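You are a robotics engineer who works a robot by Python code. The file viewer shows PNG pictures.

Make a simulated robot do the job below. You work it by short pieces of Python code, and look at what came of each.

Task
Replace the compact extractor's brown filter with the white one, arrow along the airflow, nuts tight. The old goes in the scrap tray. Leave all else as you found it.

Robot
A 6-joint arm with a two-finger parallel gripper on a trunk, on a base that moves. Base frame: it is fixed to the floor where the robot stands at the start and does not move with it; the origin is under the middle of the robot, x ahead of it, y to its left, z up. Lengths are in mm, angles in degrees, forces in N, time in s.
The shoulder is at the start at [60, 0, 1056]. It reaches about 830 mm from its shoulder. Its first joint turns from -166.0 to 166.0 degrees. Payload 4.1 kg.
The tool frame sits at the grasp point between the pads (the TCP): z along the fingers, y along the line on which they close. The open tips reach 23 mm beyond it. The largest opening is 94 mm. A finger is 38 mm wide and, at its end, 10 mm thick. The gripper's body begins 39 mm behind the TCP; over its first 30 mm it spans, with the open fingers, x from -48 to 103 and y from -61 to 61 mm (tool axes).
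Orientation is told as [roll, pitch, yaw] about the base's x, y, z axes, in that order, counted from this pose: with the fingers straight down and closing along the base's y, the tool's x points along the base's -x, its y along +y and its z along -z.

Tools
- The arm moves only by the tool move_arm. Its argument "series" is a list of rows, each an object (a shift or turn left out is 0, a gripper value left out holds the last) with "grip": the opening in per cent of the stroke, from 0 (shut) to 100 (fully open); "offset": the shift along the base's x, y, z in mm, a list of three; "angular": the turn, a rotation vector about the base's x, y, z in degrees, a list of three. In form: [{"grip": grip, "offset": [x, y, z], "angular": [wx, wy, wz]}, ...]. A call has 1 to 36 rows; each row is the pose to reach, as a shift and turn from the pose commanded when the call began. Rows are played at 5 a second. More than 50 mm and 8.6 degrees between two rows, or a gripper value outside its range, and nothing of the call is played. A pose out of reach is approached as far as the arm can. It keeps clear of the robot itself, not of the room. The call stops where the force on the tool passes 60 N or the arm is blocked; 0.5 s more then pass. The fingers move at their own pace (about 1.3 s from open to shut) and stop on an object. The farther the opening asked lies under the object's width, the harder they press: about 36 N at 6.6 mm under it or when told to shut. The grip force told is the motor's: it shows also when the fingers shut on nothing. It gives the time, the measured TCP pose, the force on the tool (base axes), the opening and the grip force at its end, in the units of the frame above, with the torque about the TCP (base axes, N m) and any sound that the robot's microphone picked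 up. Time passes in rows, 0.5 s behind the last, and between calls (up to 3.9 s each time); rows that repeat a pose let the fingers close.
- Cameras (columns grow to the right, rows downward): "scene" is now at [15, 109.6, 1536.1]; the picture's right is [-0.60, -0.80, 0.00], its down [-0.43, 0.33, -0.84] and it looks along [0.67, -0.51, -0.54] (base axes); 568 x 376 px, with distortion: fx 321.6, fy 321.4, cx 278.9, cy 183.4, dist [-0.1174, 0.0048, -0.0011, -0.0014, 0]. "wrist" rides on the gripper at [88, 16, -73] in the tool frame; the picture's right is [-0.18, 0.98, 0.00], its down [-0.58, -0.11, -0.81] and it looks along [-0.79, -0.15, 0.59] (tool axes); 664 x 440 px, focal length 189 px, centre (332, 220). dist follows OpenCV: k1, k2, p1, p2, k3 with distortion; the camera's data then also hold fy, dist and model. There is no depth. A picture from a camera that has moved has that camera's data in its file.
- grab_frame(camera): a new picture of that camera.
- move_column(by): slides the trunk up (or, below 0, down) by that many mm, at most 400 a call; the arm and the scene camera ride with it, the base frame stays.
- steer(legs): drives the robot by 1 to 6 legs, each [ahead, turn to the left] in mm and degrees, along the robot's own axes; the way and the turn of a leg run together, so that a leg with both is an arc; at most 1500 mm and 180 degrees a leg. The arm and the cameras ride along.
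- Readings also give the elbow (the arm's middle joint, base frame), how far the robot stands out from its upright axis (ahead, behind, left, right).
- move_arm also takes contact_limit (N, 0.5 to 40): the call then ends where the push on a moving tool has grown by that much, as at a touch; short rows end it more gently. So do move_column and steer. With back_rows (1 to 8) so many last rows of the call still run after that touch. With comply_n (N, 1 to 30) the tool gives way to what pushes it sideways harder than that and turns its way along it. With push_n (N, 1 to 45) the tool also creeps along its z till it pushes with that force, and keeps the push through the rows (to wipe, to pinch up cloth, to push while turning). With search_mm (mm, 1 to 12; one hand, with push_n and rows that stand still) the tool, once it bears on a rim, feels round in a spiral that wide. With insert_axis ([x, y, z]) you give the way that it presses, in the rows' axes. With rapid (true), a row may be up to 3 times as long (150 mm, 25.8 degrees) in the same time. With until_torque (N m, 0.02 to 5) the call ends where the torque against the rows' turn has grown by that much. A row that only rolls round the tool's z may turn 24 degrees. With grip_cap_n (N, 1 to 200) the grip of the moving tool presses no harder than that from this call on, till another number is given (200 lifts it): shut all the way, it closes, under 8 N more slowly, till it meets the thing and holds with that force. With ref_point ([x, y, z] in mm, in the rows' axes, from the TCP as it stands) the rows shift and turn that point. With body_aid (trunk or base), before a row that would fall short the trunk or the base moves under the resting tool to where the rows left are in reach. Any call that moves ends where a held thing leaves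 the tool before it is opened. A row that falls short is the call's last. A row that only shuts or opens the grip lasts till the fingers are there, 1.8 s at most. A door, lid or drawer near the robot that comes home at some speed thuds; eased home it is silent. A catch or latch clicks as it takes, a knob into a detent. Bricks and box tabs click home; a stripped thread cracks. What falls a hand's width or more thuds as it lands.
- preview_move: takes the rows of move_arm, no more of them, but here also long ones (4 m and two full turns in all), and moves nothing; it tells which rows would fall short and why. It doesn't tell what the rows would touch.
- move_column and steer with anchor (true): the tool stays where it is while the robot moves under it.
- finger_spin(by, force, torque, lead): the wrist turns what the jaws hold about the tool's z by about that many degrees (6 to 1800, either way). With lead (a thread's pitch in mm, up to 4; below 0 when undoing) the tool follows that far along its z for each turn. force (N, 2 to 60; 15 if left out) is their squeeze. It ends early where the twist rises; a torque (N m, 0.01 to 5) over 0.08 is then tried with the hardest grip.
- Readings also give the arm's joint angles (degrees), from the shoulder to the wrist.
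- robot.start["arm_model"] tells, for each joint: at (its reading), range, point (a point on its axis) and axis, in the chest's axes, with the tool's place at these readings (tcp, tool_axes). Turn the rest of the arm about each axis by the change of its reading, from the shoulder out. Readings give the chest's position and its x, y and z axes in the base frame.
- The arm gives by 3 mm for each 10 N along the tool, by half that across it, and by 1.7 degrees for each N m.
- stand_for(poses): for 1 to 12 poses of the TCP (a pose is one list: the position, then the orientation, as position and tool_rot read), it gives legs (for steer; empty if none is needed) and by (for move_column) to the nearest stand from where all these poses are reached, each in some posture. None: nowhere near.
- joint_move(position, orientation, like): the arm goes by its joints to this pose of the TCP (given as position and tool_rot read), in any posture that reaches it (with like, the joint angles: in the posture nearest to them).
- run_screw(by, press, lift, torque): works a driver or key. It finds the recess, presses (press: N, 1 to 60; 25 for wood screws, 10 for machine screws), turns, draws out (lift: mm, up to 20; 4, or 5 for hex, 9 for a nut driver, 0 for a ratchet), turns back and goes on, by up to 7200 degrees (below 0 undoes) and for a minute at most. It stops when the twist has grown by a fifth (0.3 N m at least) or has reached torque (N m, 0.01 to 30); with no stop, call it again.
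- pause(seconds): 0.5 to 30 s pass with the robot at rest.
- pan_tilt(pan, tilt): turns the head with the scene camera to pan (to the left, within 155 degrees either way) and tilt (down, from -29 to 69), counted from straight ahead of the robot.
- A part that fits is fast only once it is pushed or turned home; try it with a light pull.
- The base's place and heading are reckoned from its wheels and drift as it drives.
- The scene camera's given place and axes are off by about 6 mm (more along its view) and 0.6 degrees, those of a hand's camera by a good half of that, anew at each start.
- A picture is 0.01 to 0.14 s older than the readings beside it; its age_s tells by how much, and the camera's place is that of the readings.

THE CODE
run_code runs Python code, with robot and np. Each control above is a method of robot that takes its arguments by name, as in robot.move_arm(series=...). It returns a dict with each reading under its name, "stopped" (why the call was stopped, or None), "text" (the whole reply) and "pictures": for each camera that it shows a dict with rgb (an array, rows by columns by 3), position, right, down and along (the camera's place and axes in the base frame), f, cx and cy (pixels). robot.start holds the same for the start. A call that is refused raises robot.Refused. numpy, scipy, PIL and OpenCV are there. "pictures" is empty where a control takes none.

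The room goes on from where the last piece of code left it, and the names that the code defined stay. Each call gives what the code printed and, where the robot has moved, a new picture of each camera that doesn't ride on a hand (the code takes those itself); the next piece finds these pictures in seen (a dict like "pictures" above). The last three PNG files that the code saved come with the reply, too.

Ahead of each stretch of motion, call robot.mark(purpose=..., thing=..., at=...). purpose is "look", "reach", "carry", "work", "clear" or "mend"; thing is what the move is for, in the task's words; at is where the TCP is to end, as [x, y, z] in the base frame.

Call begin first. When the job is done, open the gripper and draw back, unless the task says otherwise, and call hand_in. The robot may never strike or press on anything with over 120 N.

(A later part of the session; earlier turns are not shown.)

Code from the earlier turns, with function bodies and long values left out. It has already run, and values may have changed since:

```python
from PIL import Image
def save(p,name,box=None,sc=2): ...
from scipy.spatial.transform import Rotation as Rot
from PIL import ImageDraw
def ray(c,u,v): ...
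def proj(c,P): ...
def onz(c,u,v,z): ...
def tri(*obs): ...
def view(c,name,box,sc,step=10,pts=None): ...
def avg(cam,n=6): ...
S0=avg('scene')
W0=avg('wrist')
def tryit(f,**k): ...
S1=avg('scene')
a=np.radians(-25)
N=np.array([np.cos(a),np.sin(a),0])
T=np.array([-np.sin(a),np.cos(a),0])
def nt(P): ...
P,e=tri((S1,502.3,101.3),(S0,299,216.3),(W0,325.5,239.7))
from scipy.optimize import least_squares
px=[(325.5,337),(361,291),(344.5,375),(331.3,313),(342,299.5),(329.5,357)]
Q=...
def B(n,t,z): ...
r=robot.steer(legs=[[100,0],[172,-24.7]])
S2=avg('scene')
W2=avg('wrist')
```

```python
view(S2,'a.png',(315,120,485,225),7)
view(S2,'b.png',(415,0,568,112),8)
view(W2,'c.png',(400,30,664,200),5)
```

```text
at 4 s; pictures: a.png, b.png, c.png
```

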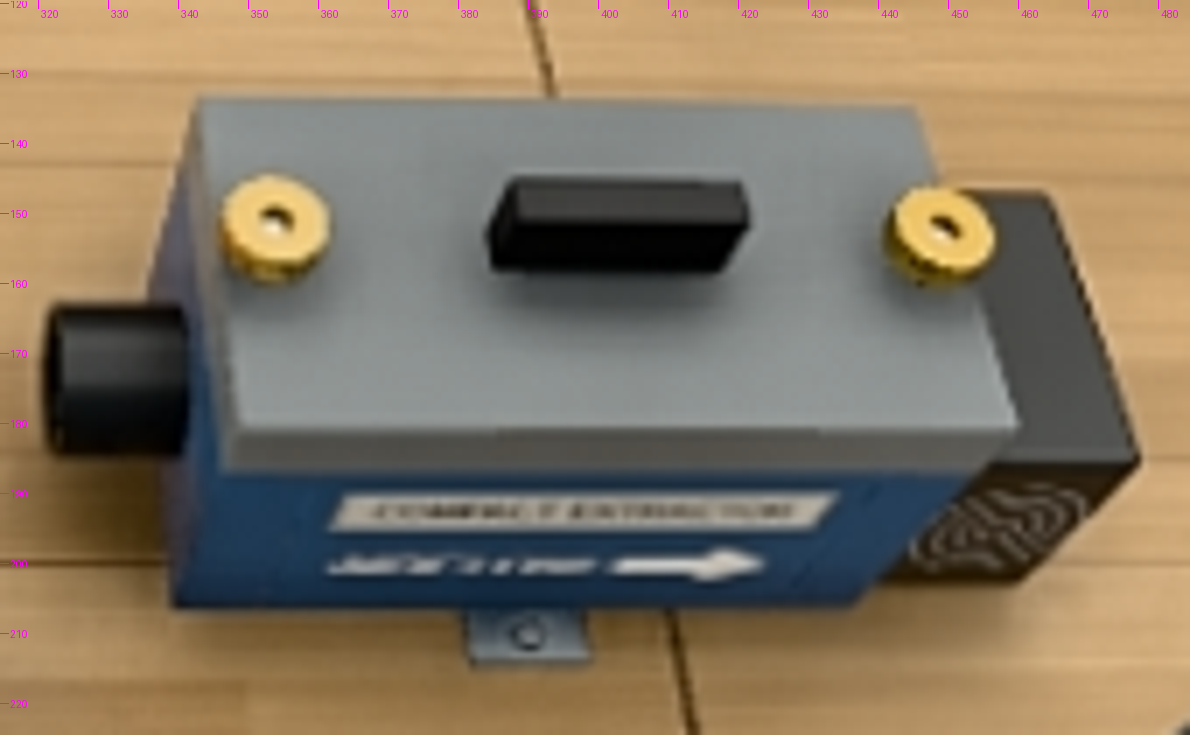

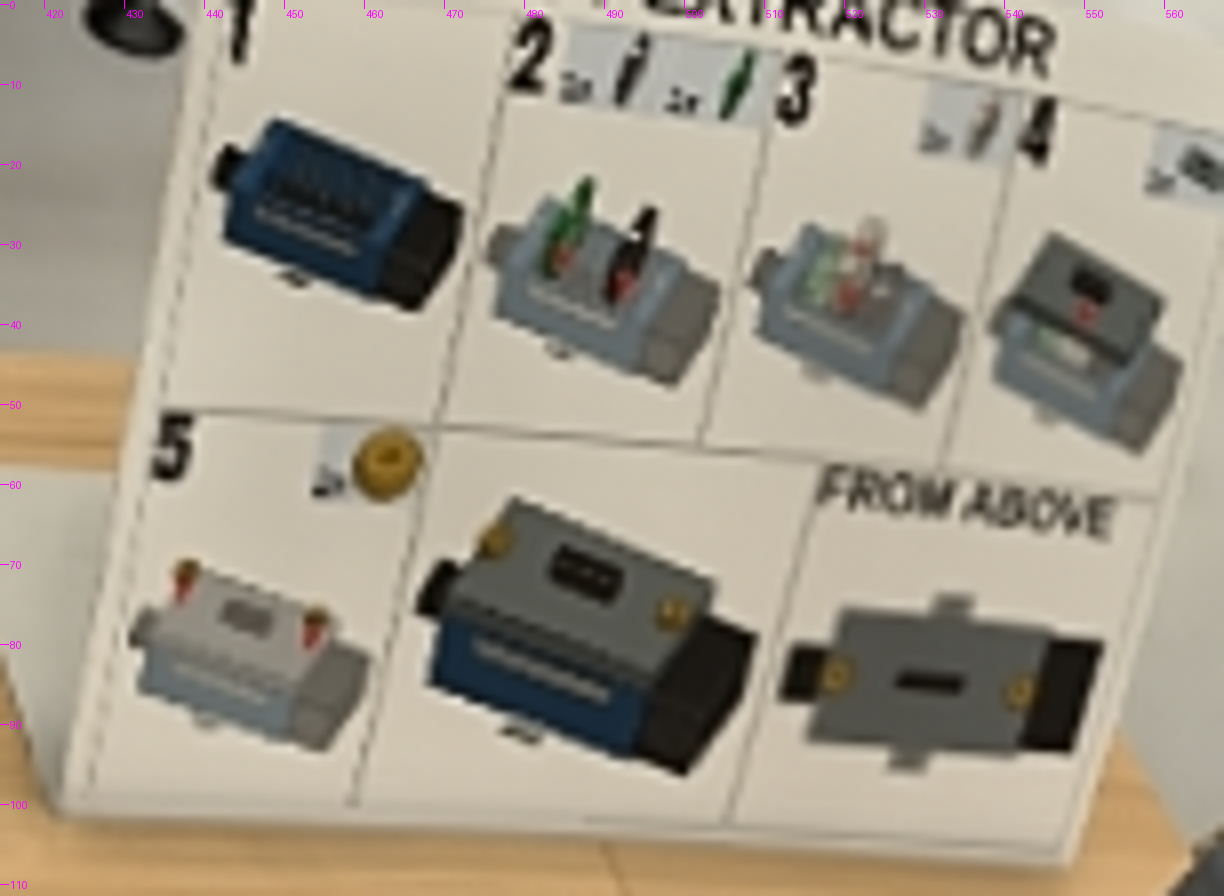

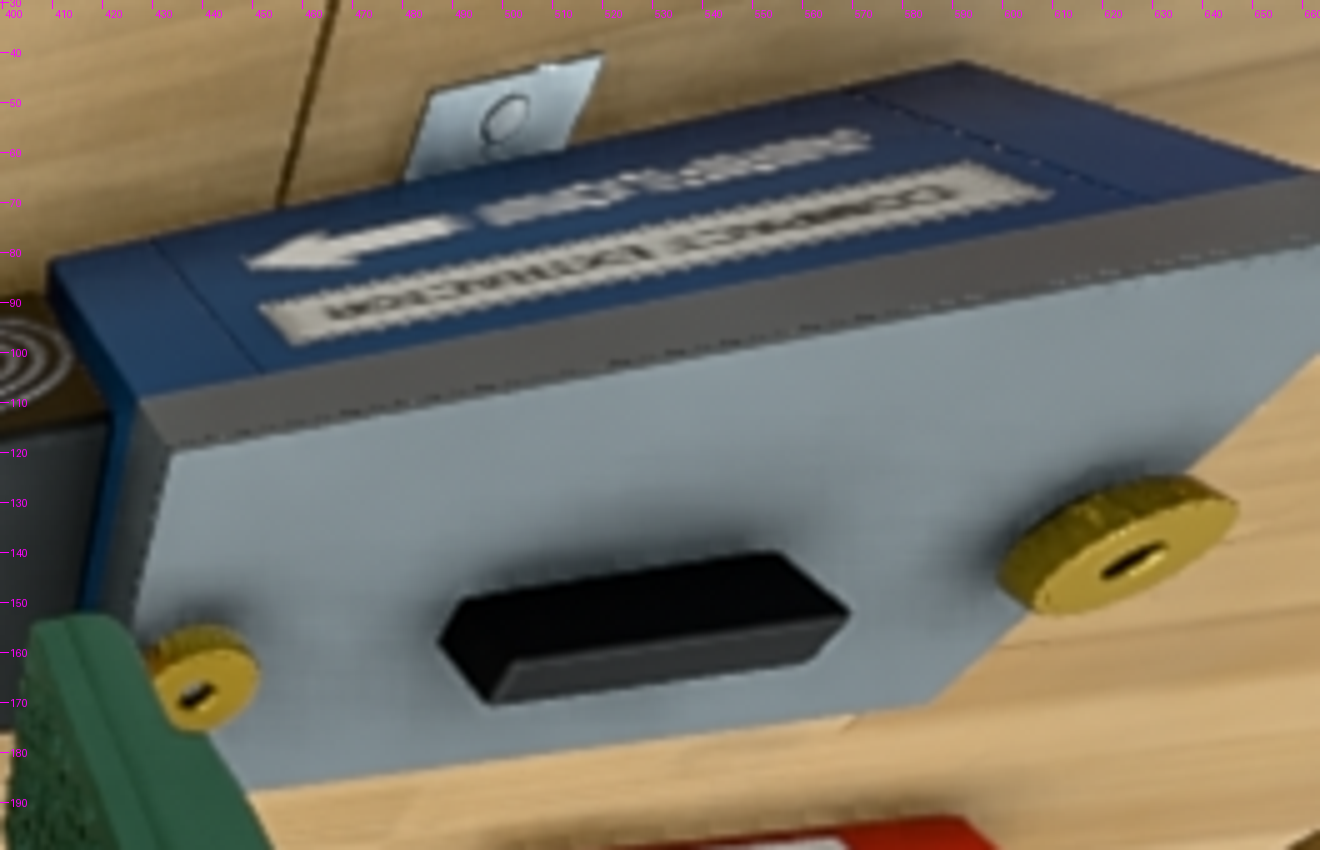

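```python
OBS={}
CAM={'S2':S2,'W2':W2}
def add(c,**k):
    for n,uv in k.items(): OBS.setdefault(n,{})[c]=uv
add('S2',nutL=(354,150.8),nutR=(449.4,151.9),lidFL=(348.5,180.6),lidFR=(460,180.6),lidBL=(342.7,133.4),lidBR=(445,134.8),hFL=(387,151),hFR=(421.8,151.7),hBL=(386.8,144.8),hBR=(420.4,145.4),botFL=(339,206.3),botFR=(436.5,206),tabL=(381.4,214),tabR=(399.2,213.8),arr=(424,200),lowFR=(454.5,187),hbFL=(384.2,158),hbFR=(417.5,158.4))
add('W2',nutL=(626.5,141.8),nutR=(438.8,168.2),lidFR=(433.8,119.7),lidBL=(585.5,170.4),hFL=(569.6,151.8),hFR=(502.6,161.4),hBL=(560.5,161.8),hBR=(497.6,170.3),botFL=(592,41.7),botFR=(409.4,81.6),tabL=(520.4,39.8),tabR=(485.4,48),arr=(448,82.5),lowFR=(427,109),hbFL=(554.6,139.6),hbFR=(491.6,149.2))
for n,o in OBS.items():
    if len(o)>1:
        P,e=tri(*[(CAM[c],*uv) for c,uv in o.items()]);print(n,nt(P),e)
```

```text
nutL [642.6  94.1 977.5] [4.6, 4.6]
nutR [ 639.6 -105.7  981.1] [4.6, 4.6]
lidFR [ 582.7 -119.8  964.4] [6.0, 6.0]
lidBL [699.6 108.1 961.3] [4.4, 4.4]
hFL [636.8  29.7 986.5] [5.1, 5.1]
hFR [633.7 -40.8 990. ] [5.3, 5.3]
hBL [649.9  28.3 988.2] [4.3, 4.3]
hBR [647.2 -40.5 991.1] [4.3, 4.3]
botFL [584.8 109.2 844. ] [5.3, 5.3]
botFR [ 583.4 -118.8  849. ] [6.9, 6.9]
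tabL [564.4  15.1 846.4] [5.8, 5.8]
tabR [564.4 -25.9 847.4] [6.1, 6.1]
arr [583.4 -76.5 878.8] [6.3, 6.3]
lowFR [ 582.4 -119.9  939.1] [6.2, 6.2]
hbFL [636.2  29.  962.7] [5.0, 5.0]
hbFR [634.3 -41.  965.3] [5.2, 5.2]
at 4 s; pictures: none, as the robot has not moved
```

```python
R0=np.diag([-1.,1,-1])
def Rof(rpy): return Rot.from_euler('xyz',rpy,degrees=True)
def ori(yaw=0,tilt=0):   # yaw counted from the bench normal; tilt>0: fingers point away along the yawed x
    return Rot.from_euler('z',yaw-25,degrees=True)*Rot.from_euler('y',-tilt,degrees=True)
ST=r
def note(r):
    global ST; ST=r
    f=np.array(r['wrist_force'])
    print('t',r['time'],'nt',nt(np.array(r['position'])),'rot',r['tool_rot'],'F',nt(f),'Tq',r['torque'],'gap',r['finger_gap'],r['grasp_force'],'stop',r['stopped'],'j',r['joint angles'])
    ex=[l for l in r['text'].split('\n') if l.split(':')[0] not in ('time','position','tool_rot','wrist_force','torque','finger_gap','grasp_force','joint angles','elbow','trunk travel left (down, up)','robot x, y, heading','stands out','chest position','chest axes','head pan, tilt')]
    if ex: print('   ',ex)
    return r
GR=100.
def plan(wps,v=40,w=7.5,blend=25):
    # wps: (pos, Rot or None, gap mm or None)
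    P=[np.array(ST['position'],float)];Rs=[Rof(ST['tool_rot'])];G=[GR]
    for p_,r_,g_ in wps:
        P.append(np.array(p_,float));Rs.append(r_ if r_ is not None else Rs[-1]);G.append(G[-1] if g_ is None else g_/94*100)
    n=len(P);rv=[(Rs[i+1]*Rs[i].inv()).as_rotvec() for i in range(n-1)]
    L=[max(np.linalg.norm(P[i+1]-P[i])/v,np.degrees(np.linalg.norm(rv[i]))/w,1e-3) for i in range(n-1)]
    S=np.r_[0,np.cumsum(L)]
    def at(s):
        s=min(max(s,0),S[-1]);i=min(np.searchsorted(S,s,'right')-1,n-2);f=(s-S[i])/L[i]
        return P[i]+(P[i+1]-P[i])*f,Rot.from_rotvec(rv[i]*f)*Rs[i],G[i]+(G[i+1]-G[i])*f
    k=1
    while True:
        sp=np.minimum(1,np.minimum((np.arange(k)+1)/2.5,(k-np.arange(k))/3.0))
        if sp.sum()>=S[-1]: break
        k+=1
    ss=np.cumsum(sp)/sp.sum()*S[-1];rows=[]
    for s in ss:
        h=min(blend/v,s,S[-1]-s);p_,r_,g_=at(s)
        if h>1e-6 and n>2: p_=np.mean([at(s+d)[0] for d in np.linspace(-h,h,9)],0)
        rows.append(dict(grip=float(np.clip(g_,0,100)),offset=(p_-P[0]).round(2).tolist(),angular=np.degrees((r_*Rs[0].inv()).as_rotvec()).round(3).tolist()))
    return rows
def go(wps,v=40,w=7.5,blend=25,then=None,**k):
    global GR
    rows=plan(wps,v,w,blend)
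    if all(x[2] is None for x in wps):
        for x in rows: x.pop('grip')
    if then is not None: rows.append(dict(rows[-1],grip=then/94*100))
    r=robot.move_arm(series=rows,**k)
    if 'grip' in rows[-1]: GR=rows[-1]['grip']
    return note(r)
def grip(gap,**k):
    global GR
    GR=gap/94*100
    return note(robot.move_arm(series=[dict(grip=GR)],**k))
POSE={'W2':(np.array(r['position']),r['tool_rot'])}
def shot(name,n=6):
    c=avg('wrist',n);CAM[name]=c;POSE[name]=(np.array(ST['position']),ST['tool_rot']);return c
def mark(p_,t_,at): robot.mark(purpose=p_,thing=t_,at=np.round(at).tolist())
mark('reach','right nut',B(638,-103,988))
go([(B(638,-103,1035),ori(),48)],v=30)
W3=shot('W3');save(W3,'a.png')
```

```text
t 6.3 nt [ 638.2 -104.1 1035.8] rot [-0.2, 0.2, -25.2] F [-0.2 -1.  -0.5] Tq [0.01, 0.0, -0.01] gap 47.6 0.0 stop None j [29.1, 6.0, 0.0, 116.3, -0.3, 57.8, -28.8]
    ["joints allow a turn about the tool's z of: [200.0, -140.0]"]
at 6 s; pictures: scene, a.png
```

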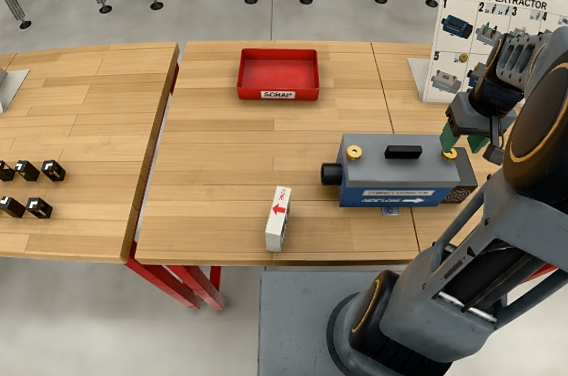

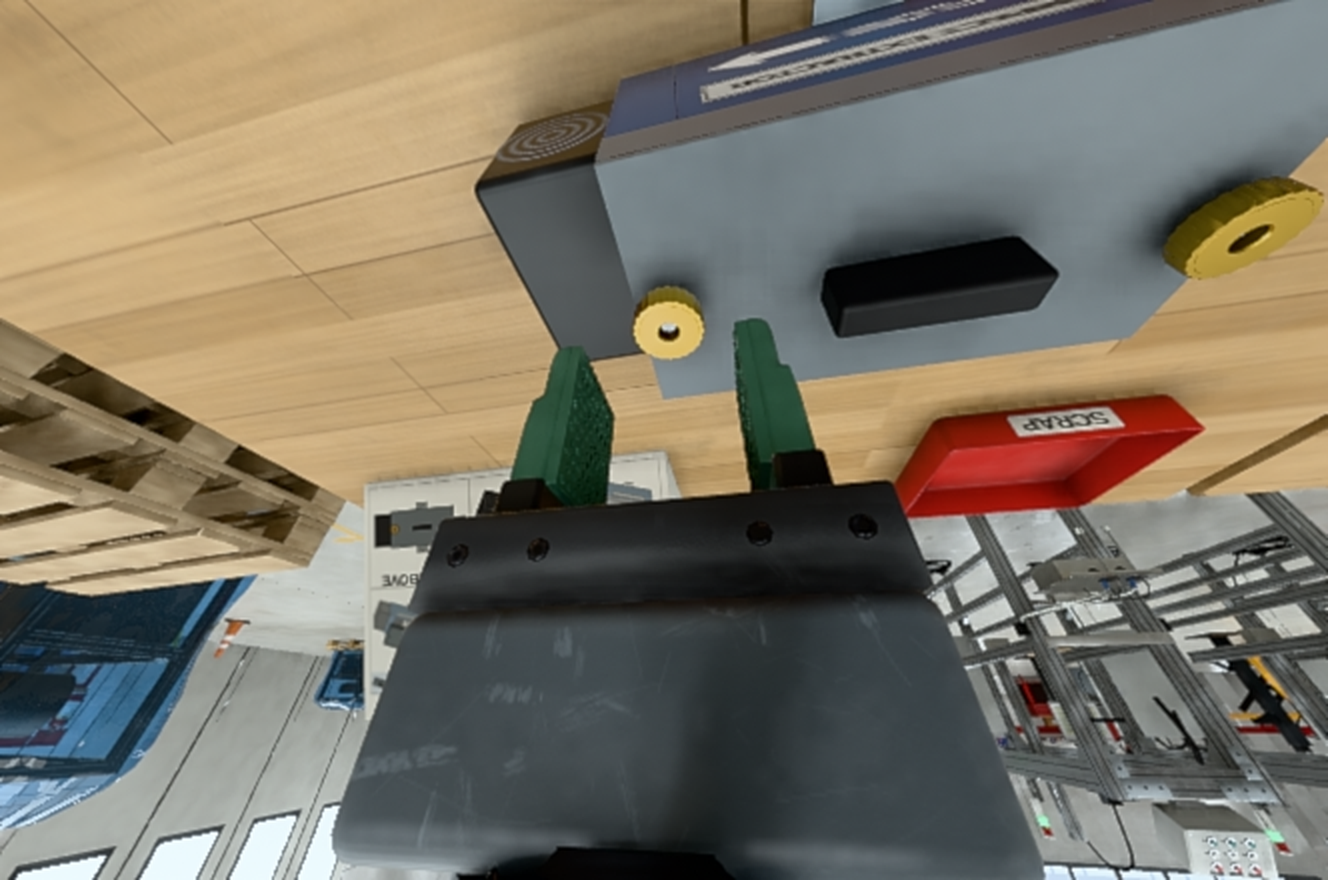

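```python
S3=avg('scene');CAM['S3']=S3
view(W3,'a.png',(260,20,440,210),6)
view(W3,'b.png',(400,70,664,190),5)
view(S3,'c.png',(425,90,515,175),11)
```

```text
at 6 s; pictures: a.png, b.png, c.png
```

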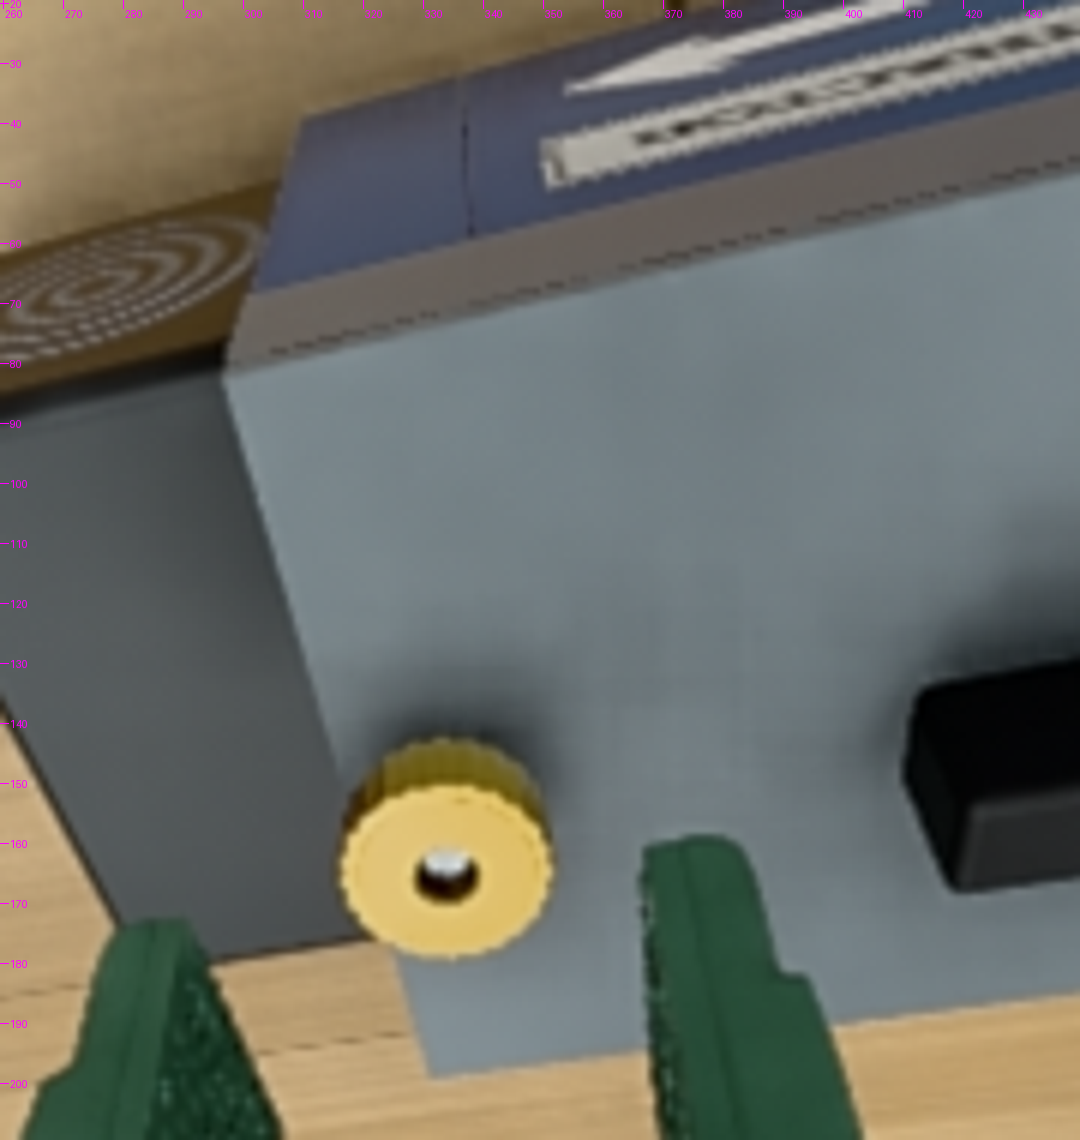

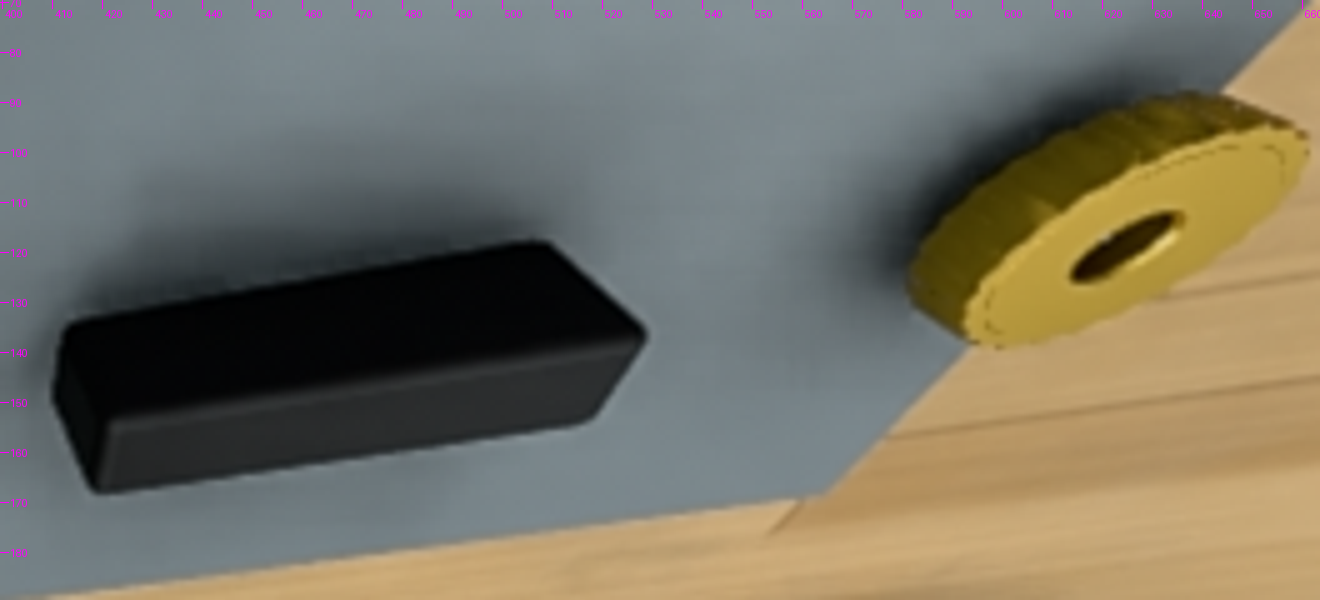

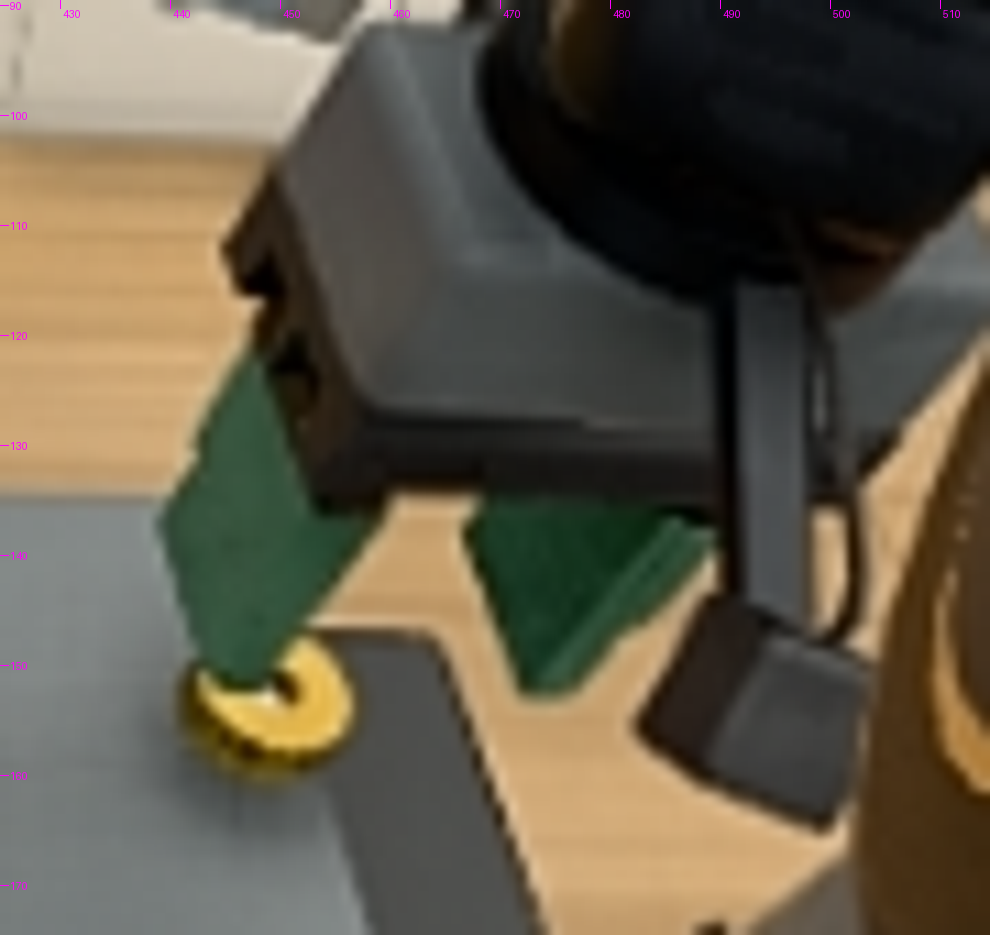

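```python
add('W3',nutR=(333.8,165.2),nutL=(625.2,119.2),lidFR=(296.4,82),lidBR=(331,199.2),lidBL=(564.4,168.4),lowFR=(301,68.4),botFR=(309.8,39),arr=(353,35),hFL=(529.8,136.4),hFR=(421.2,153),hBL=(518,154),hBR=(418.4,168.4),hbFL=(508,116.8),hbFR=(412.2,134.2))
for n,o in OBS.items():
    o={c:uv for c,uv in o.items() if c[0]=='W'}
    if len(o)>1:
        P,e=tri(*[(CAM[c],*uv) for c,uv in o.items()]);print(n,nt(P),e)
def toolM(name):
    p_,r_=POSE[name];return p_,Rof(r_).as_matrix()@R0
def t2b(name,Q):
    p_,M=toolM(name);return np.atleast_2d(Q)@M.T+p_
def lines(c,name,box,sc,polys,step=10):
    view(c,name,box,sc,step);im=Image.open(name);d=ImageDraw.Draw(im)
    for Q in polys:
        uv=(proj(c,np.array(Q))-np.array(box[:2])+.5)*sc;d.line([tuple(x) for x in uv],fill=(255,0,0))
    im.save(name)
def fing(g): return [np.array([[19,s*g/2,-20],[19,s*g/2,23],[-19,s*g/2,23],[-19,s*g/2,-20]]) for s in(1,-1)]
def gam(c,g=.6):
    c=dict(c);c['rgb']=(255*(c['rgb']/255.)**g).astype(np.uint8);return c
lines(gam(W3),'a.png',(240,145,420,265),7,[t2b('W3',q) for q in fing(47.6)])
lines(gam(W2),'b.png',(200,140,470,270),5,[t2b('W2',q) for q in fing(94.1)])
lines(gam(S3),'c.png',(425,90,515,175),11,[t2b('W3',q) for q in fing(47.6)])
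for n in('W2','W3'):
    p_,M=toolM(n);c=CAM[n];print(M.T@(c['position']-p_),(M.T@c['right']).round(4).tolist(),(M.T@c['along']).round(4).tolist())
```

```text
nutL [656.2 108.3 969.7] [1.3, 1.3]
nutR [ 647.8 -104.2  980.5] [1.2, 1.2]
lidFR [ 591.6 -118.4  963.4] [1.3, 1.3]
lidBL [682.5  78.3 984.1] [1.1, 1.1]
hFL [642.8  29.7 989. ] [1.3, 1.3]
hFR [639.8 -40.7 992.9] [1.1, 1.1]
hBL [653.5  26.3 992.2] [1.2, 1.2]
hBR [651.6 -41.2 994.5] [1.2, 1.2]
botFR [ 591.1 -117.9  850. ] [0.9, 0.9]
arr [590.7 -76.1 880.3] [1.4, 1.4]
lowFR [ 591.6 -118.   937.1] [1.2, 1.2]
hbFL [638.6  24.5 969.1] [1.1, 1.1]
hbFR [640.5 -40.5 967.3] [1.0, 1.0]
[ 86.71  16.84 -74.73] [-0.1855, 0.9826, -0.0017] [-0.7919, -0.1484, 0.5925]
[ 86.32  16.83 -73.46] [-0.1845, 0.9829, 0.0008] [-0.7923, -0.1492, 0.5917]
at 6 s; pictures: a.png, b.png, c.png
```

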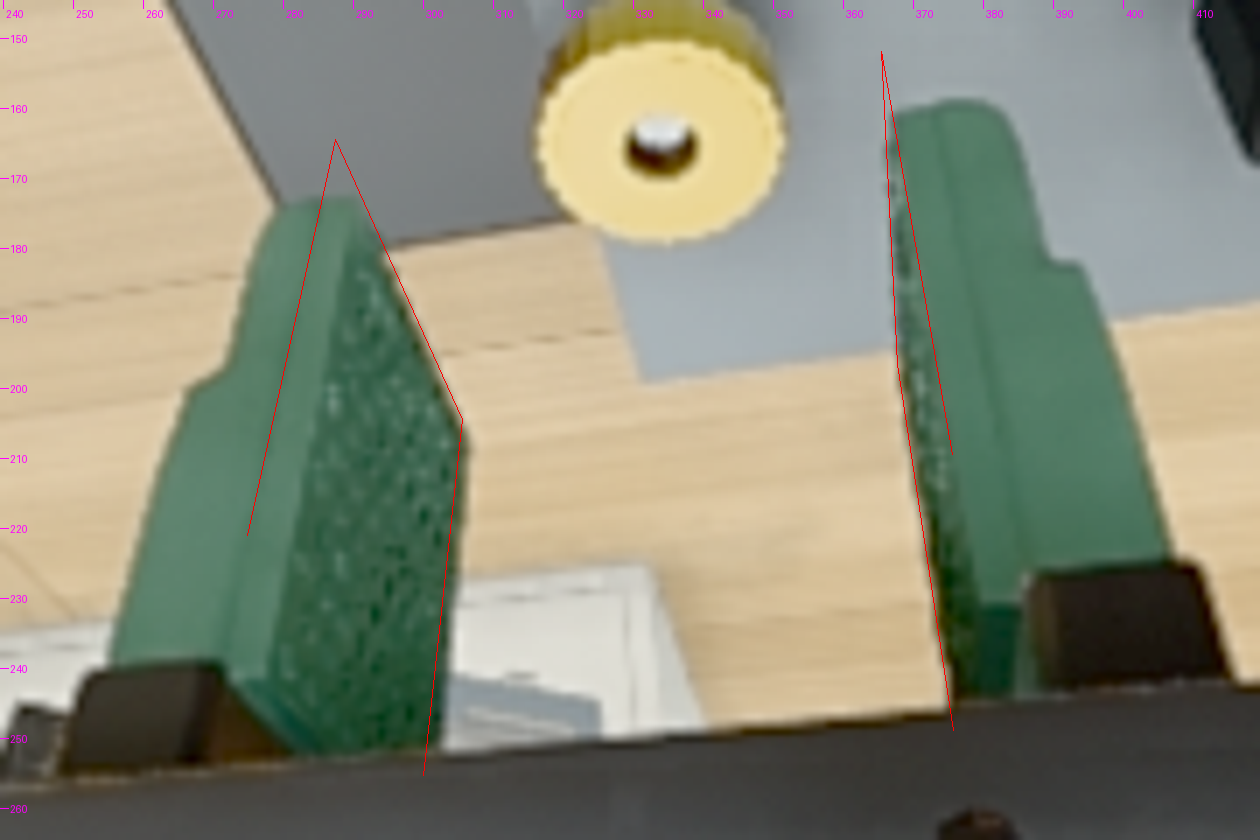

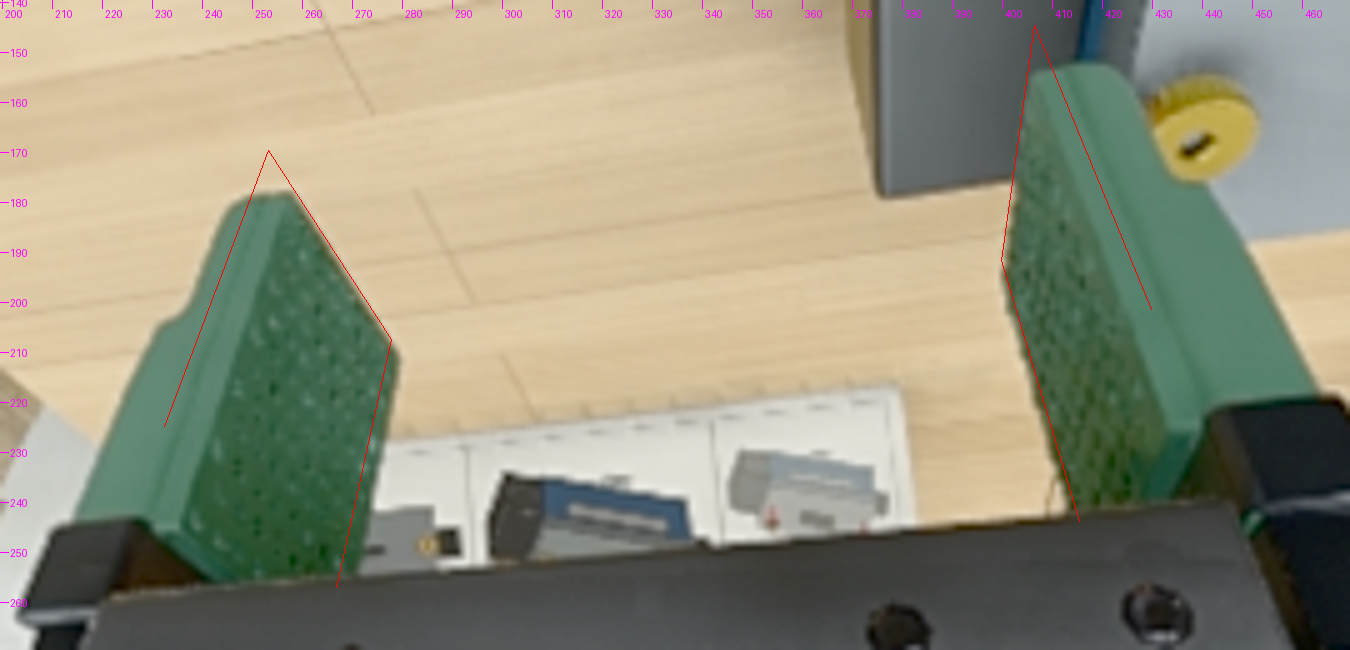

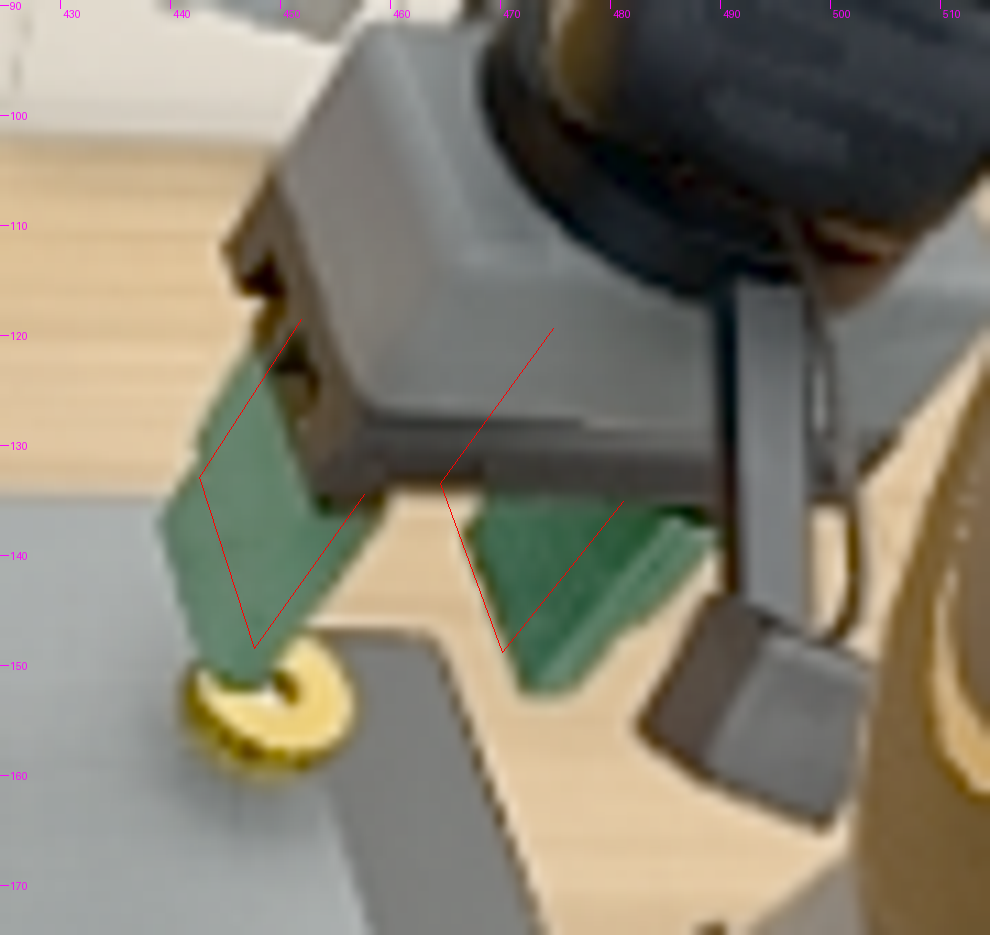

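```python
view(gam(W2),'a.png',(205,168,295,262),10)
view(gam(W2),'b.png',(380,145,470,245),10)
view(gam(W3),'c.png',(260,150,395,255),9)
```

```text
at 6 s; pictures: a.png, b.png, c.png
```

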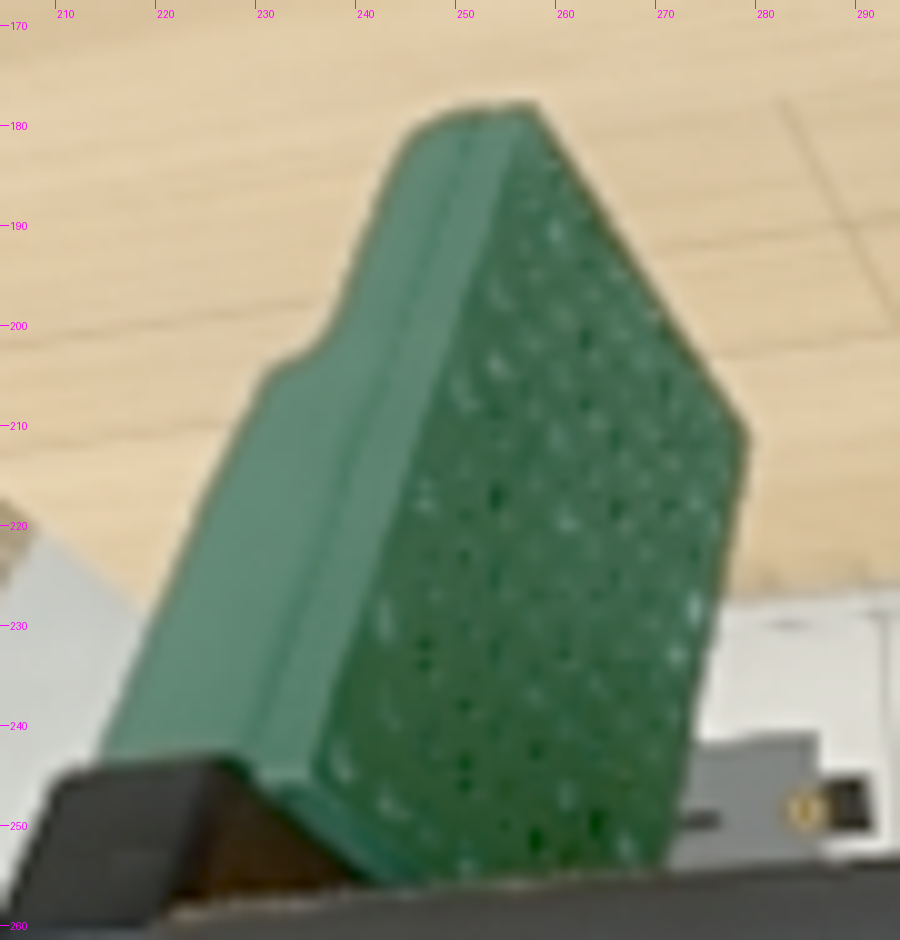

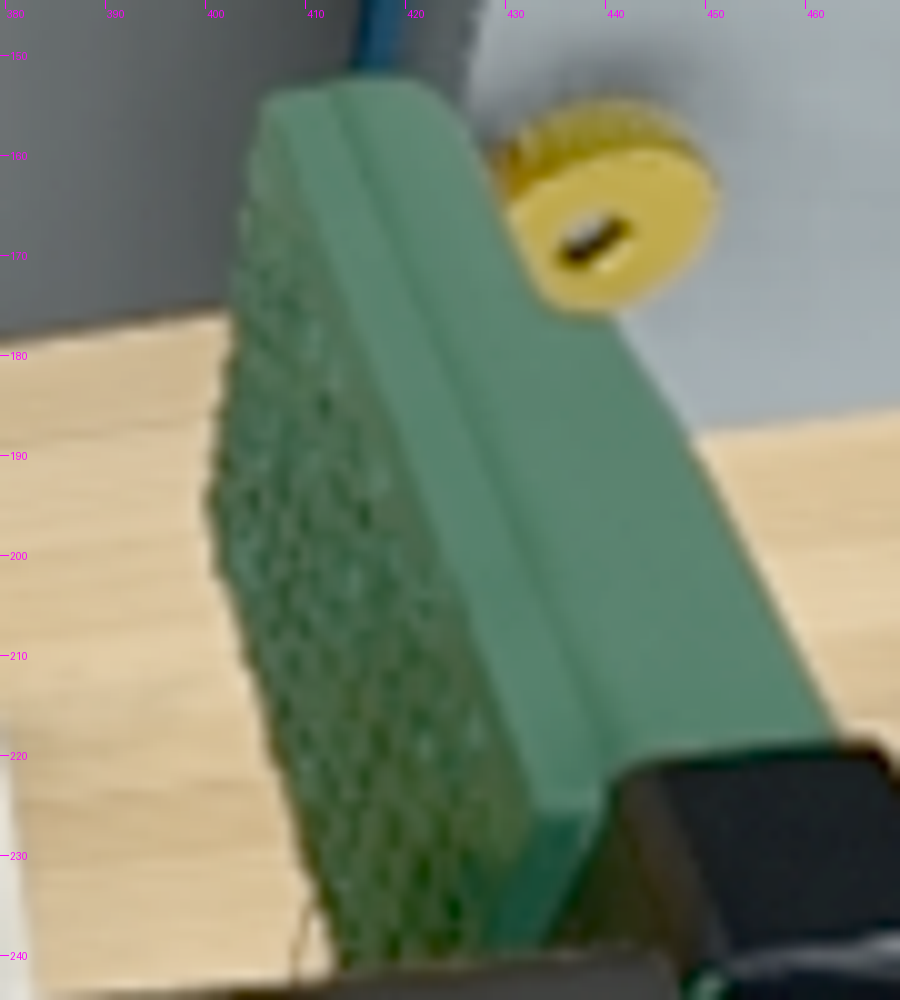

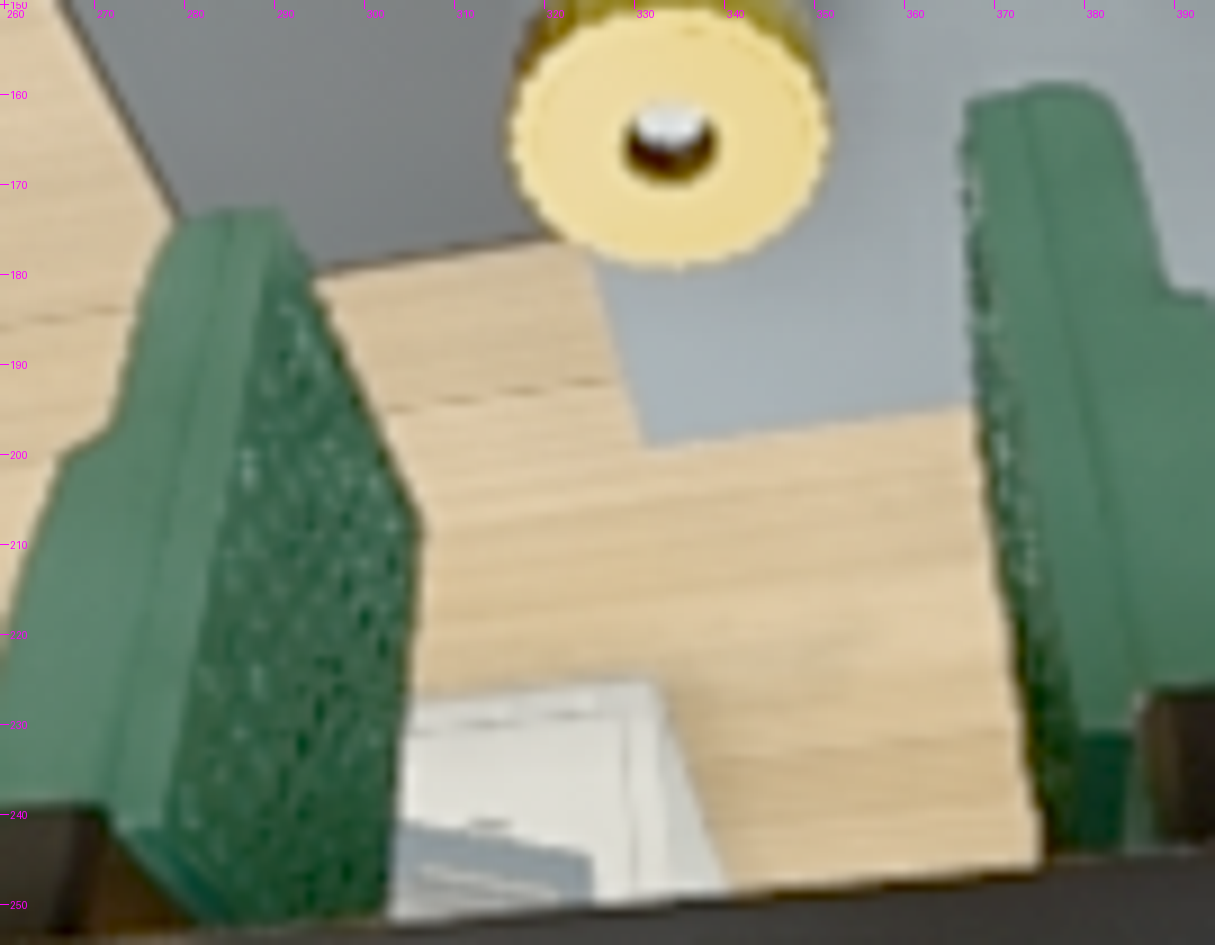

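```python
FOBS=[('W2',94.1,'n',-1,257.9,177.3),('W2',94.1,'f',-1,279.5,210.5),('W2',94.1,'t',-1,234.8,246),('W2',94.1,'n',1,405.5,153.8),('W2',94.1,'f',1,400,194.5),('W2',94.1,'t',1,433.2,225.6),
('W3',47.6,'n',-1,290.2,172.3),('W3',47.6,'f',-1,306.8,207.6),('W3',47.6,'t',-1,277.6,241.5),('W3',47.6,'n',1,366.6,160.3),('W3',47.6,'t',1,379.4,231)]
SOBS=[('W3',47.6,'n',-1,471.8,152.8),('W3',47.6,'f',-1,466.6,138)]
def camR(c): 
    M=np.stack([c['right'],c['down'],c['along']],1);U,_,V=np.linalg.svd(M);return U@V
pc0=np.array([86.6,16.4,-73.7]);Rc0=toolM('W3')[1].T@camR(W3)
PAR=dict(cn=645,ct=-4,psi=0,a=114,b=58,zl=962,zlow=936,zb=845,s=100,zn=980,ha=35,hb=7,zh=990,fw=18,ft=-30,fz=23)
def modelpts(q):
    L={'nutL':(0,q['s'],q['zn']),'nutR':(0,-q['s'],q['zn'])}
    for k,sn in(('F',-1),('B',1)):
        for l,st in(('L',1),('R',-1)):
            L['lid'+k+l]=(sn*q['b'],st*q['a'],q['zl']);L['low'+k+l]=(sn*q['b'],st*q['a'],q['zlow']);L['bot'+k+l]=(sn*q['b'],st*q['a'],q['zb'])
            L['h'+k+l]=(sn*q['hb'],st*q['ha'],q['zh']);L['hb'+k+l]=(sn*q['hb'],st*q['ha'],q['zl'])
    c,s_=np.cos(np.radians(q['psi'])),np.sin(np.radians(q['psi']))
    return {k:B(q['cn']+c*v[0]-s_*v[1],q['ct']+s_*v[0]+c*v[1],v[2]) for k,v in L.items()}
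def mk(c,pos,R):
    c=dict(c);c['position']=pos;c['right'],c['down'],c['along']=R.T;return c
def BA(verbose=True):
    global CAL,Q,FREE,CC,TP
    ws=sorted({c for o in OBS.values() for c in o if c[0]=='W'}|{f[0] for f in FOBS+SOBS})
    mp=modelpts(PAR);free=[n for n,o in OBS.items() if n not in mp and len(o)>1]
    x0=np.r_[np.zeros(12),list(PAR.values()),np.zeros(6*len(ws)),np.concatenate([tri(*[(CAM[c],*uv) for c,uv in OBS[n].items()])[0] for n in free])]
    def unpack(x):
        q=dict(zip(PAR,x[12:12+len(PAR)]));i=12+len(PAR);cc={};tp={};pri=[]
        for w_ in ws:
            p_,M=toolM(w_);c=CAM[w_];M2=camR(c)@Rc0.T;p2=c['position']-M2@pc0
            M=Rot.from_matrix(np.array([M,M2])).mean().as_matrix();p_=(p_+p2)/2
            d=x[i:i+6];i+=6;pri+=list(d[:3]/.35)+list(d[3:]/.08)
            p_=p_+d[:3];M=Rot.from_rotvec(d[3:],degrees=True).as_matrix()@M;tp[w_]=(p_,M)
            cc[w_]=mk(c,p_+M@(pc0+x[:3]),M@Rc0@Rot.from_rotvec(x[3:6],degrees=True).as_matrix())
        for s_ in CAM:
            if s_[0]=='S': cc[s_]=mk(CAM[s_],S2['position']+x[6:9],camR(S2)@Rot.from_rotvec(x[9:12],degrees=True).as_matrix())
        pts=modelpts(q)
        for n in free: pts[n]=x[i:i+3];i+=3
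        return q,cc,tp,pts,pri
    def res(x,det=False):
        q,cc,tp,pts,pri=unpack(x);R_=pri+list(x[:3]/3)+list(x[3:6]/.4)+list(x[6:9]/7)+list(x[9:12]/.6)+[(q['fw']-18)/1.5,(q['fz']-22.8)/.5];D=[]
        for n,o in OBS.items():
            if n in pts:
                for c,uv in o.items():
                    e=proj(cc[c],pts[n])[0]-uv;R_+=list(e/(.8 if n[0]=='h' else .45));D.append((n,c,e))
        for L,sc in((FOBS,0),(SOBS,1)):
            for w_,g,k,s_,u,v in L:
                P=np.array([-q['fw'] if k=='f' else q['fw'],s_*g/2,q['ft'] if k=='t' else q['fz']]);P=tp[w_][0]+tp[w_][1]@P
                e=proj(cc['S2' if sc else w_],P)[0]-(u,v);R_+=list(e/.6);D.append((k+str(s_),w_+'s'*sc,e))
        return D if det else np.array(R_)
    f=least_squares(res,x0,loss='soft_l1',f_scale=2);CAL=f.x[:12];Q,CC,TP,FREE,_=unpack(f.x)
    sd=np.sqrt(np.diag(np.linalg.pinv(f.jac.T@f.jac)))
    if verbose:
        print('cal',CAL,'\nsd',sd[:12]);print({k:(round(v,1),round(s_,1)) for (k,v),s_ in zip(((k,float(v)) for k,v in Q.items()),sd[12:].tolist())})
        print('rms',np.sqrt(np.mean([d[2]**2 for d in res(f.x,True)])),[(a,b,e.round(1).tolist()) for a,b,e in res(f.x,True) if np.abs(e).max()>1.1])
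        for n in free: print(n,nt(FREE[n]))
BA()
```

```text
cal [ 4.65  0.83  0.15 -0.2  -0.25  0.4   8.76 -9.35 -3.23  0.18 -0.25  0.15] 
sd [0.37 0.33 0.63 0.12 0.15 0.11 3.84 3.99 3.16 0.28 0.31 0.2 ]
{'cn': (646.3, 0.9), 'ct': (-4.8, 0.7), 'psi': (-0.2, 0.2), 'a': (113.4, 0.6), 'b': (57.6, 0.3), 'zl': (963.2, 1.1), 'zlow': (936.7, 1.2), 'zb': (847.3, 1.6), 's': (99.5, 0.6), 'zn': (979.3, 1.0), 'ha': (34.1, 0.3), 'hb': (6.6, 0.2), 'zh': (989.9, 1.0), 'fw': (17.6, 0.2), 'ft': (-28.0, 0.6), 'fz': (22.8, 0.5)}
rms 0.3743440528697455 [('hFL', 'S2', [1.3, -0.2]), ('t1', 'W3', [-1.4, 0.1])]
tabL [568.9  15.7 848.7]
tabR [568.8 -24.9 849.2]
arr [588.1 -75.5 879.2]
at 6 s; pictures: none, as the robot has not moved
```

```python
P=FREE['nutR'].copy();print(nt(P));P[2]=990
mark('reach','right nut',P)
go([(P+[0,0,18],ori(),None),(P,None,None)],v=15,blend=10)
W4=shot('W4');view(gam(W4,.8),'a.png',(240,70,440,260),6);view(gam(W4,.8),'b.png',(400,110,664,250),5)
```

```text
[ 645.9 -104.3  979.3]
t 7.7 nt [ 645.  -104.2  989.6] rot [0.3, -0.2, -25.2] F [ 0.3 -1.3 -0.9] Tq [-0.02, -0.03, -0.02] gap 47.6 0.1 stop None j [28.8, 11.3, 0.0, 118.5, 0.6, 50.1, -29.1]
    ["joints allow a turn about the tool's z of: [200.0, -140.0]"]
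at 8 s; pictures: scene, a.png, b.png
```

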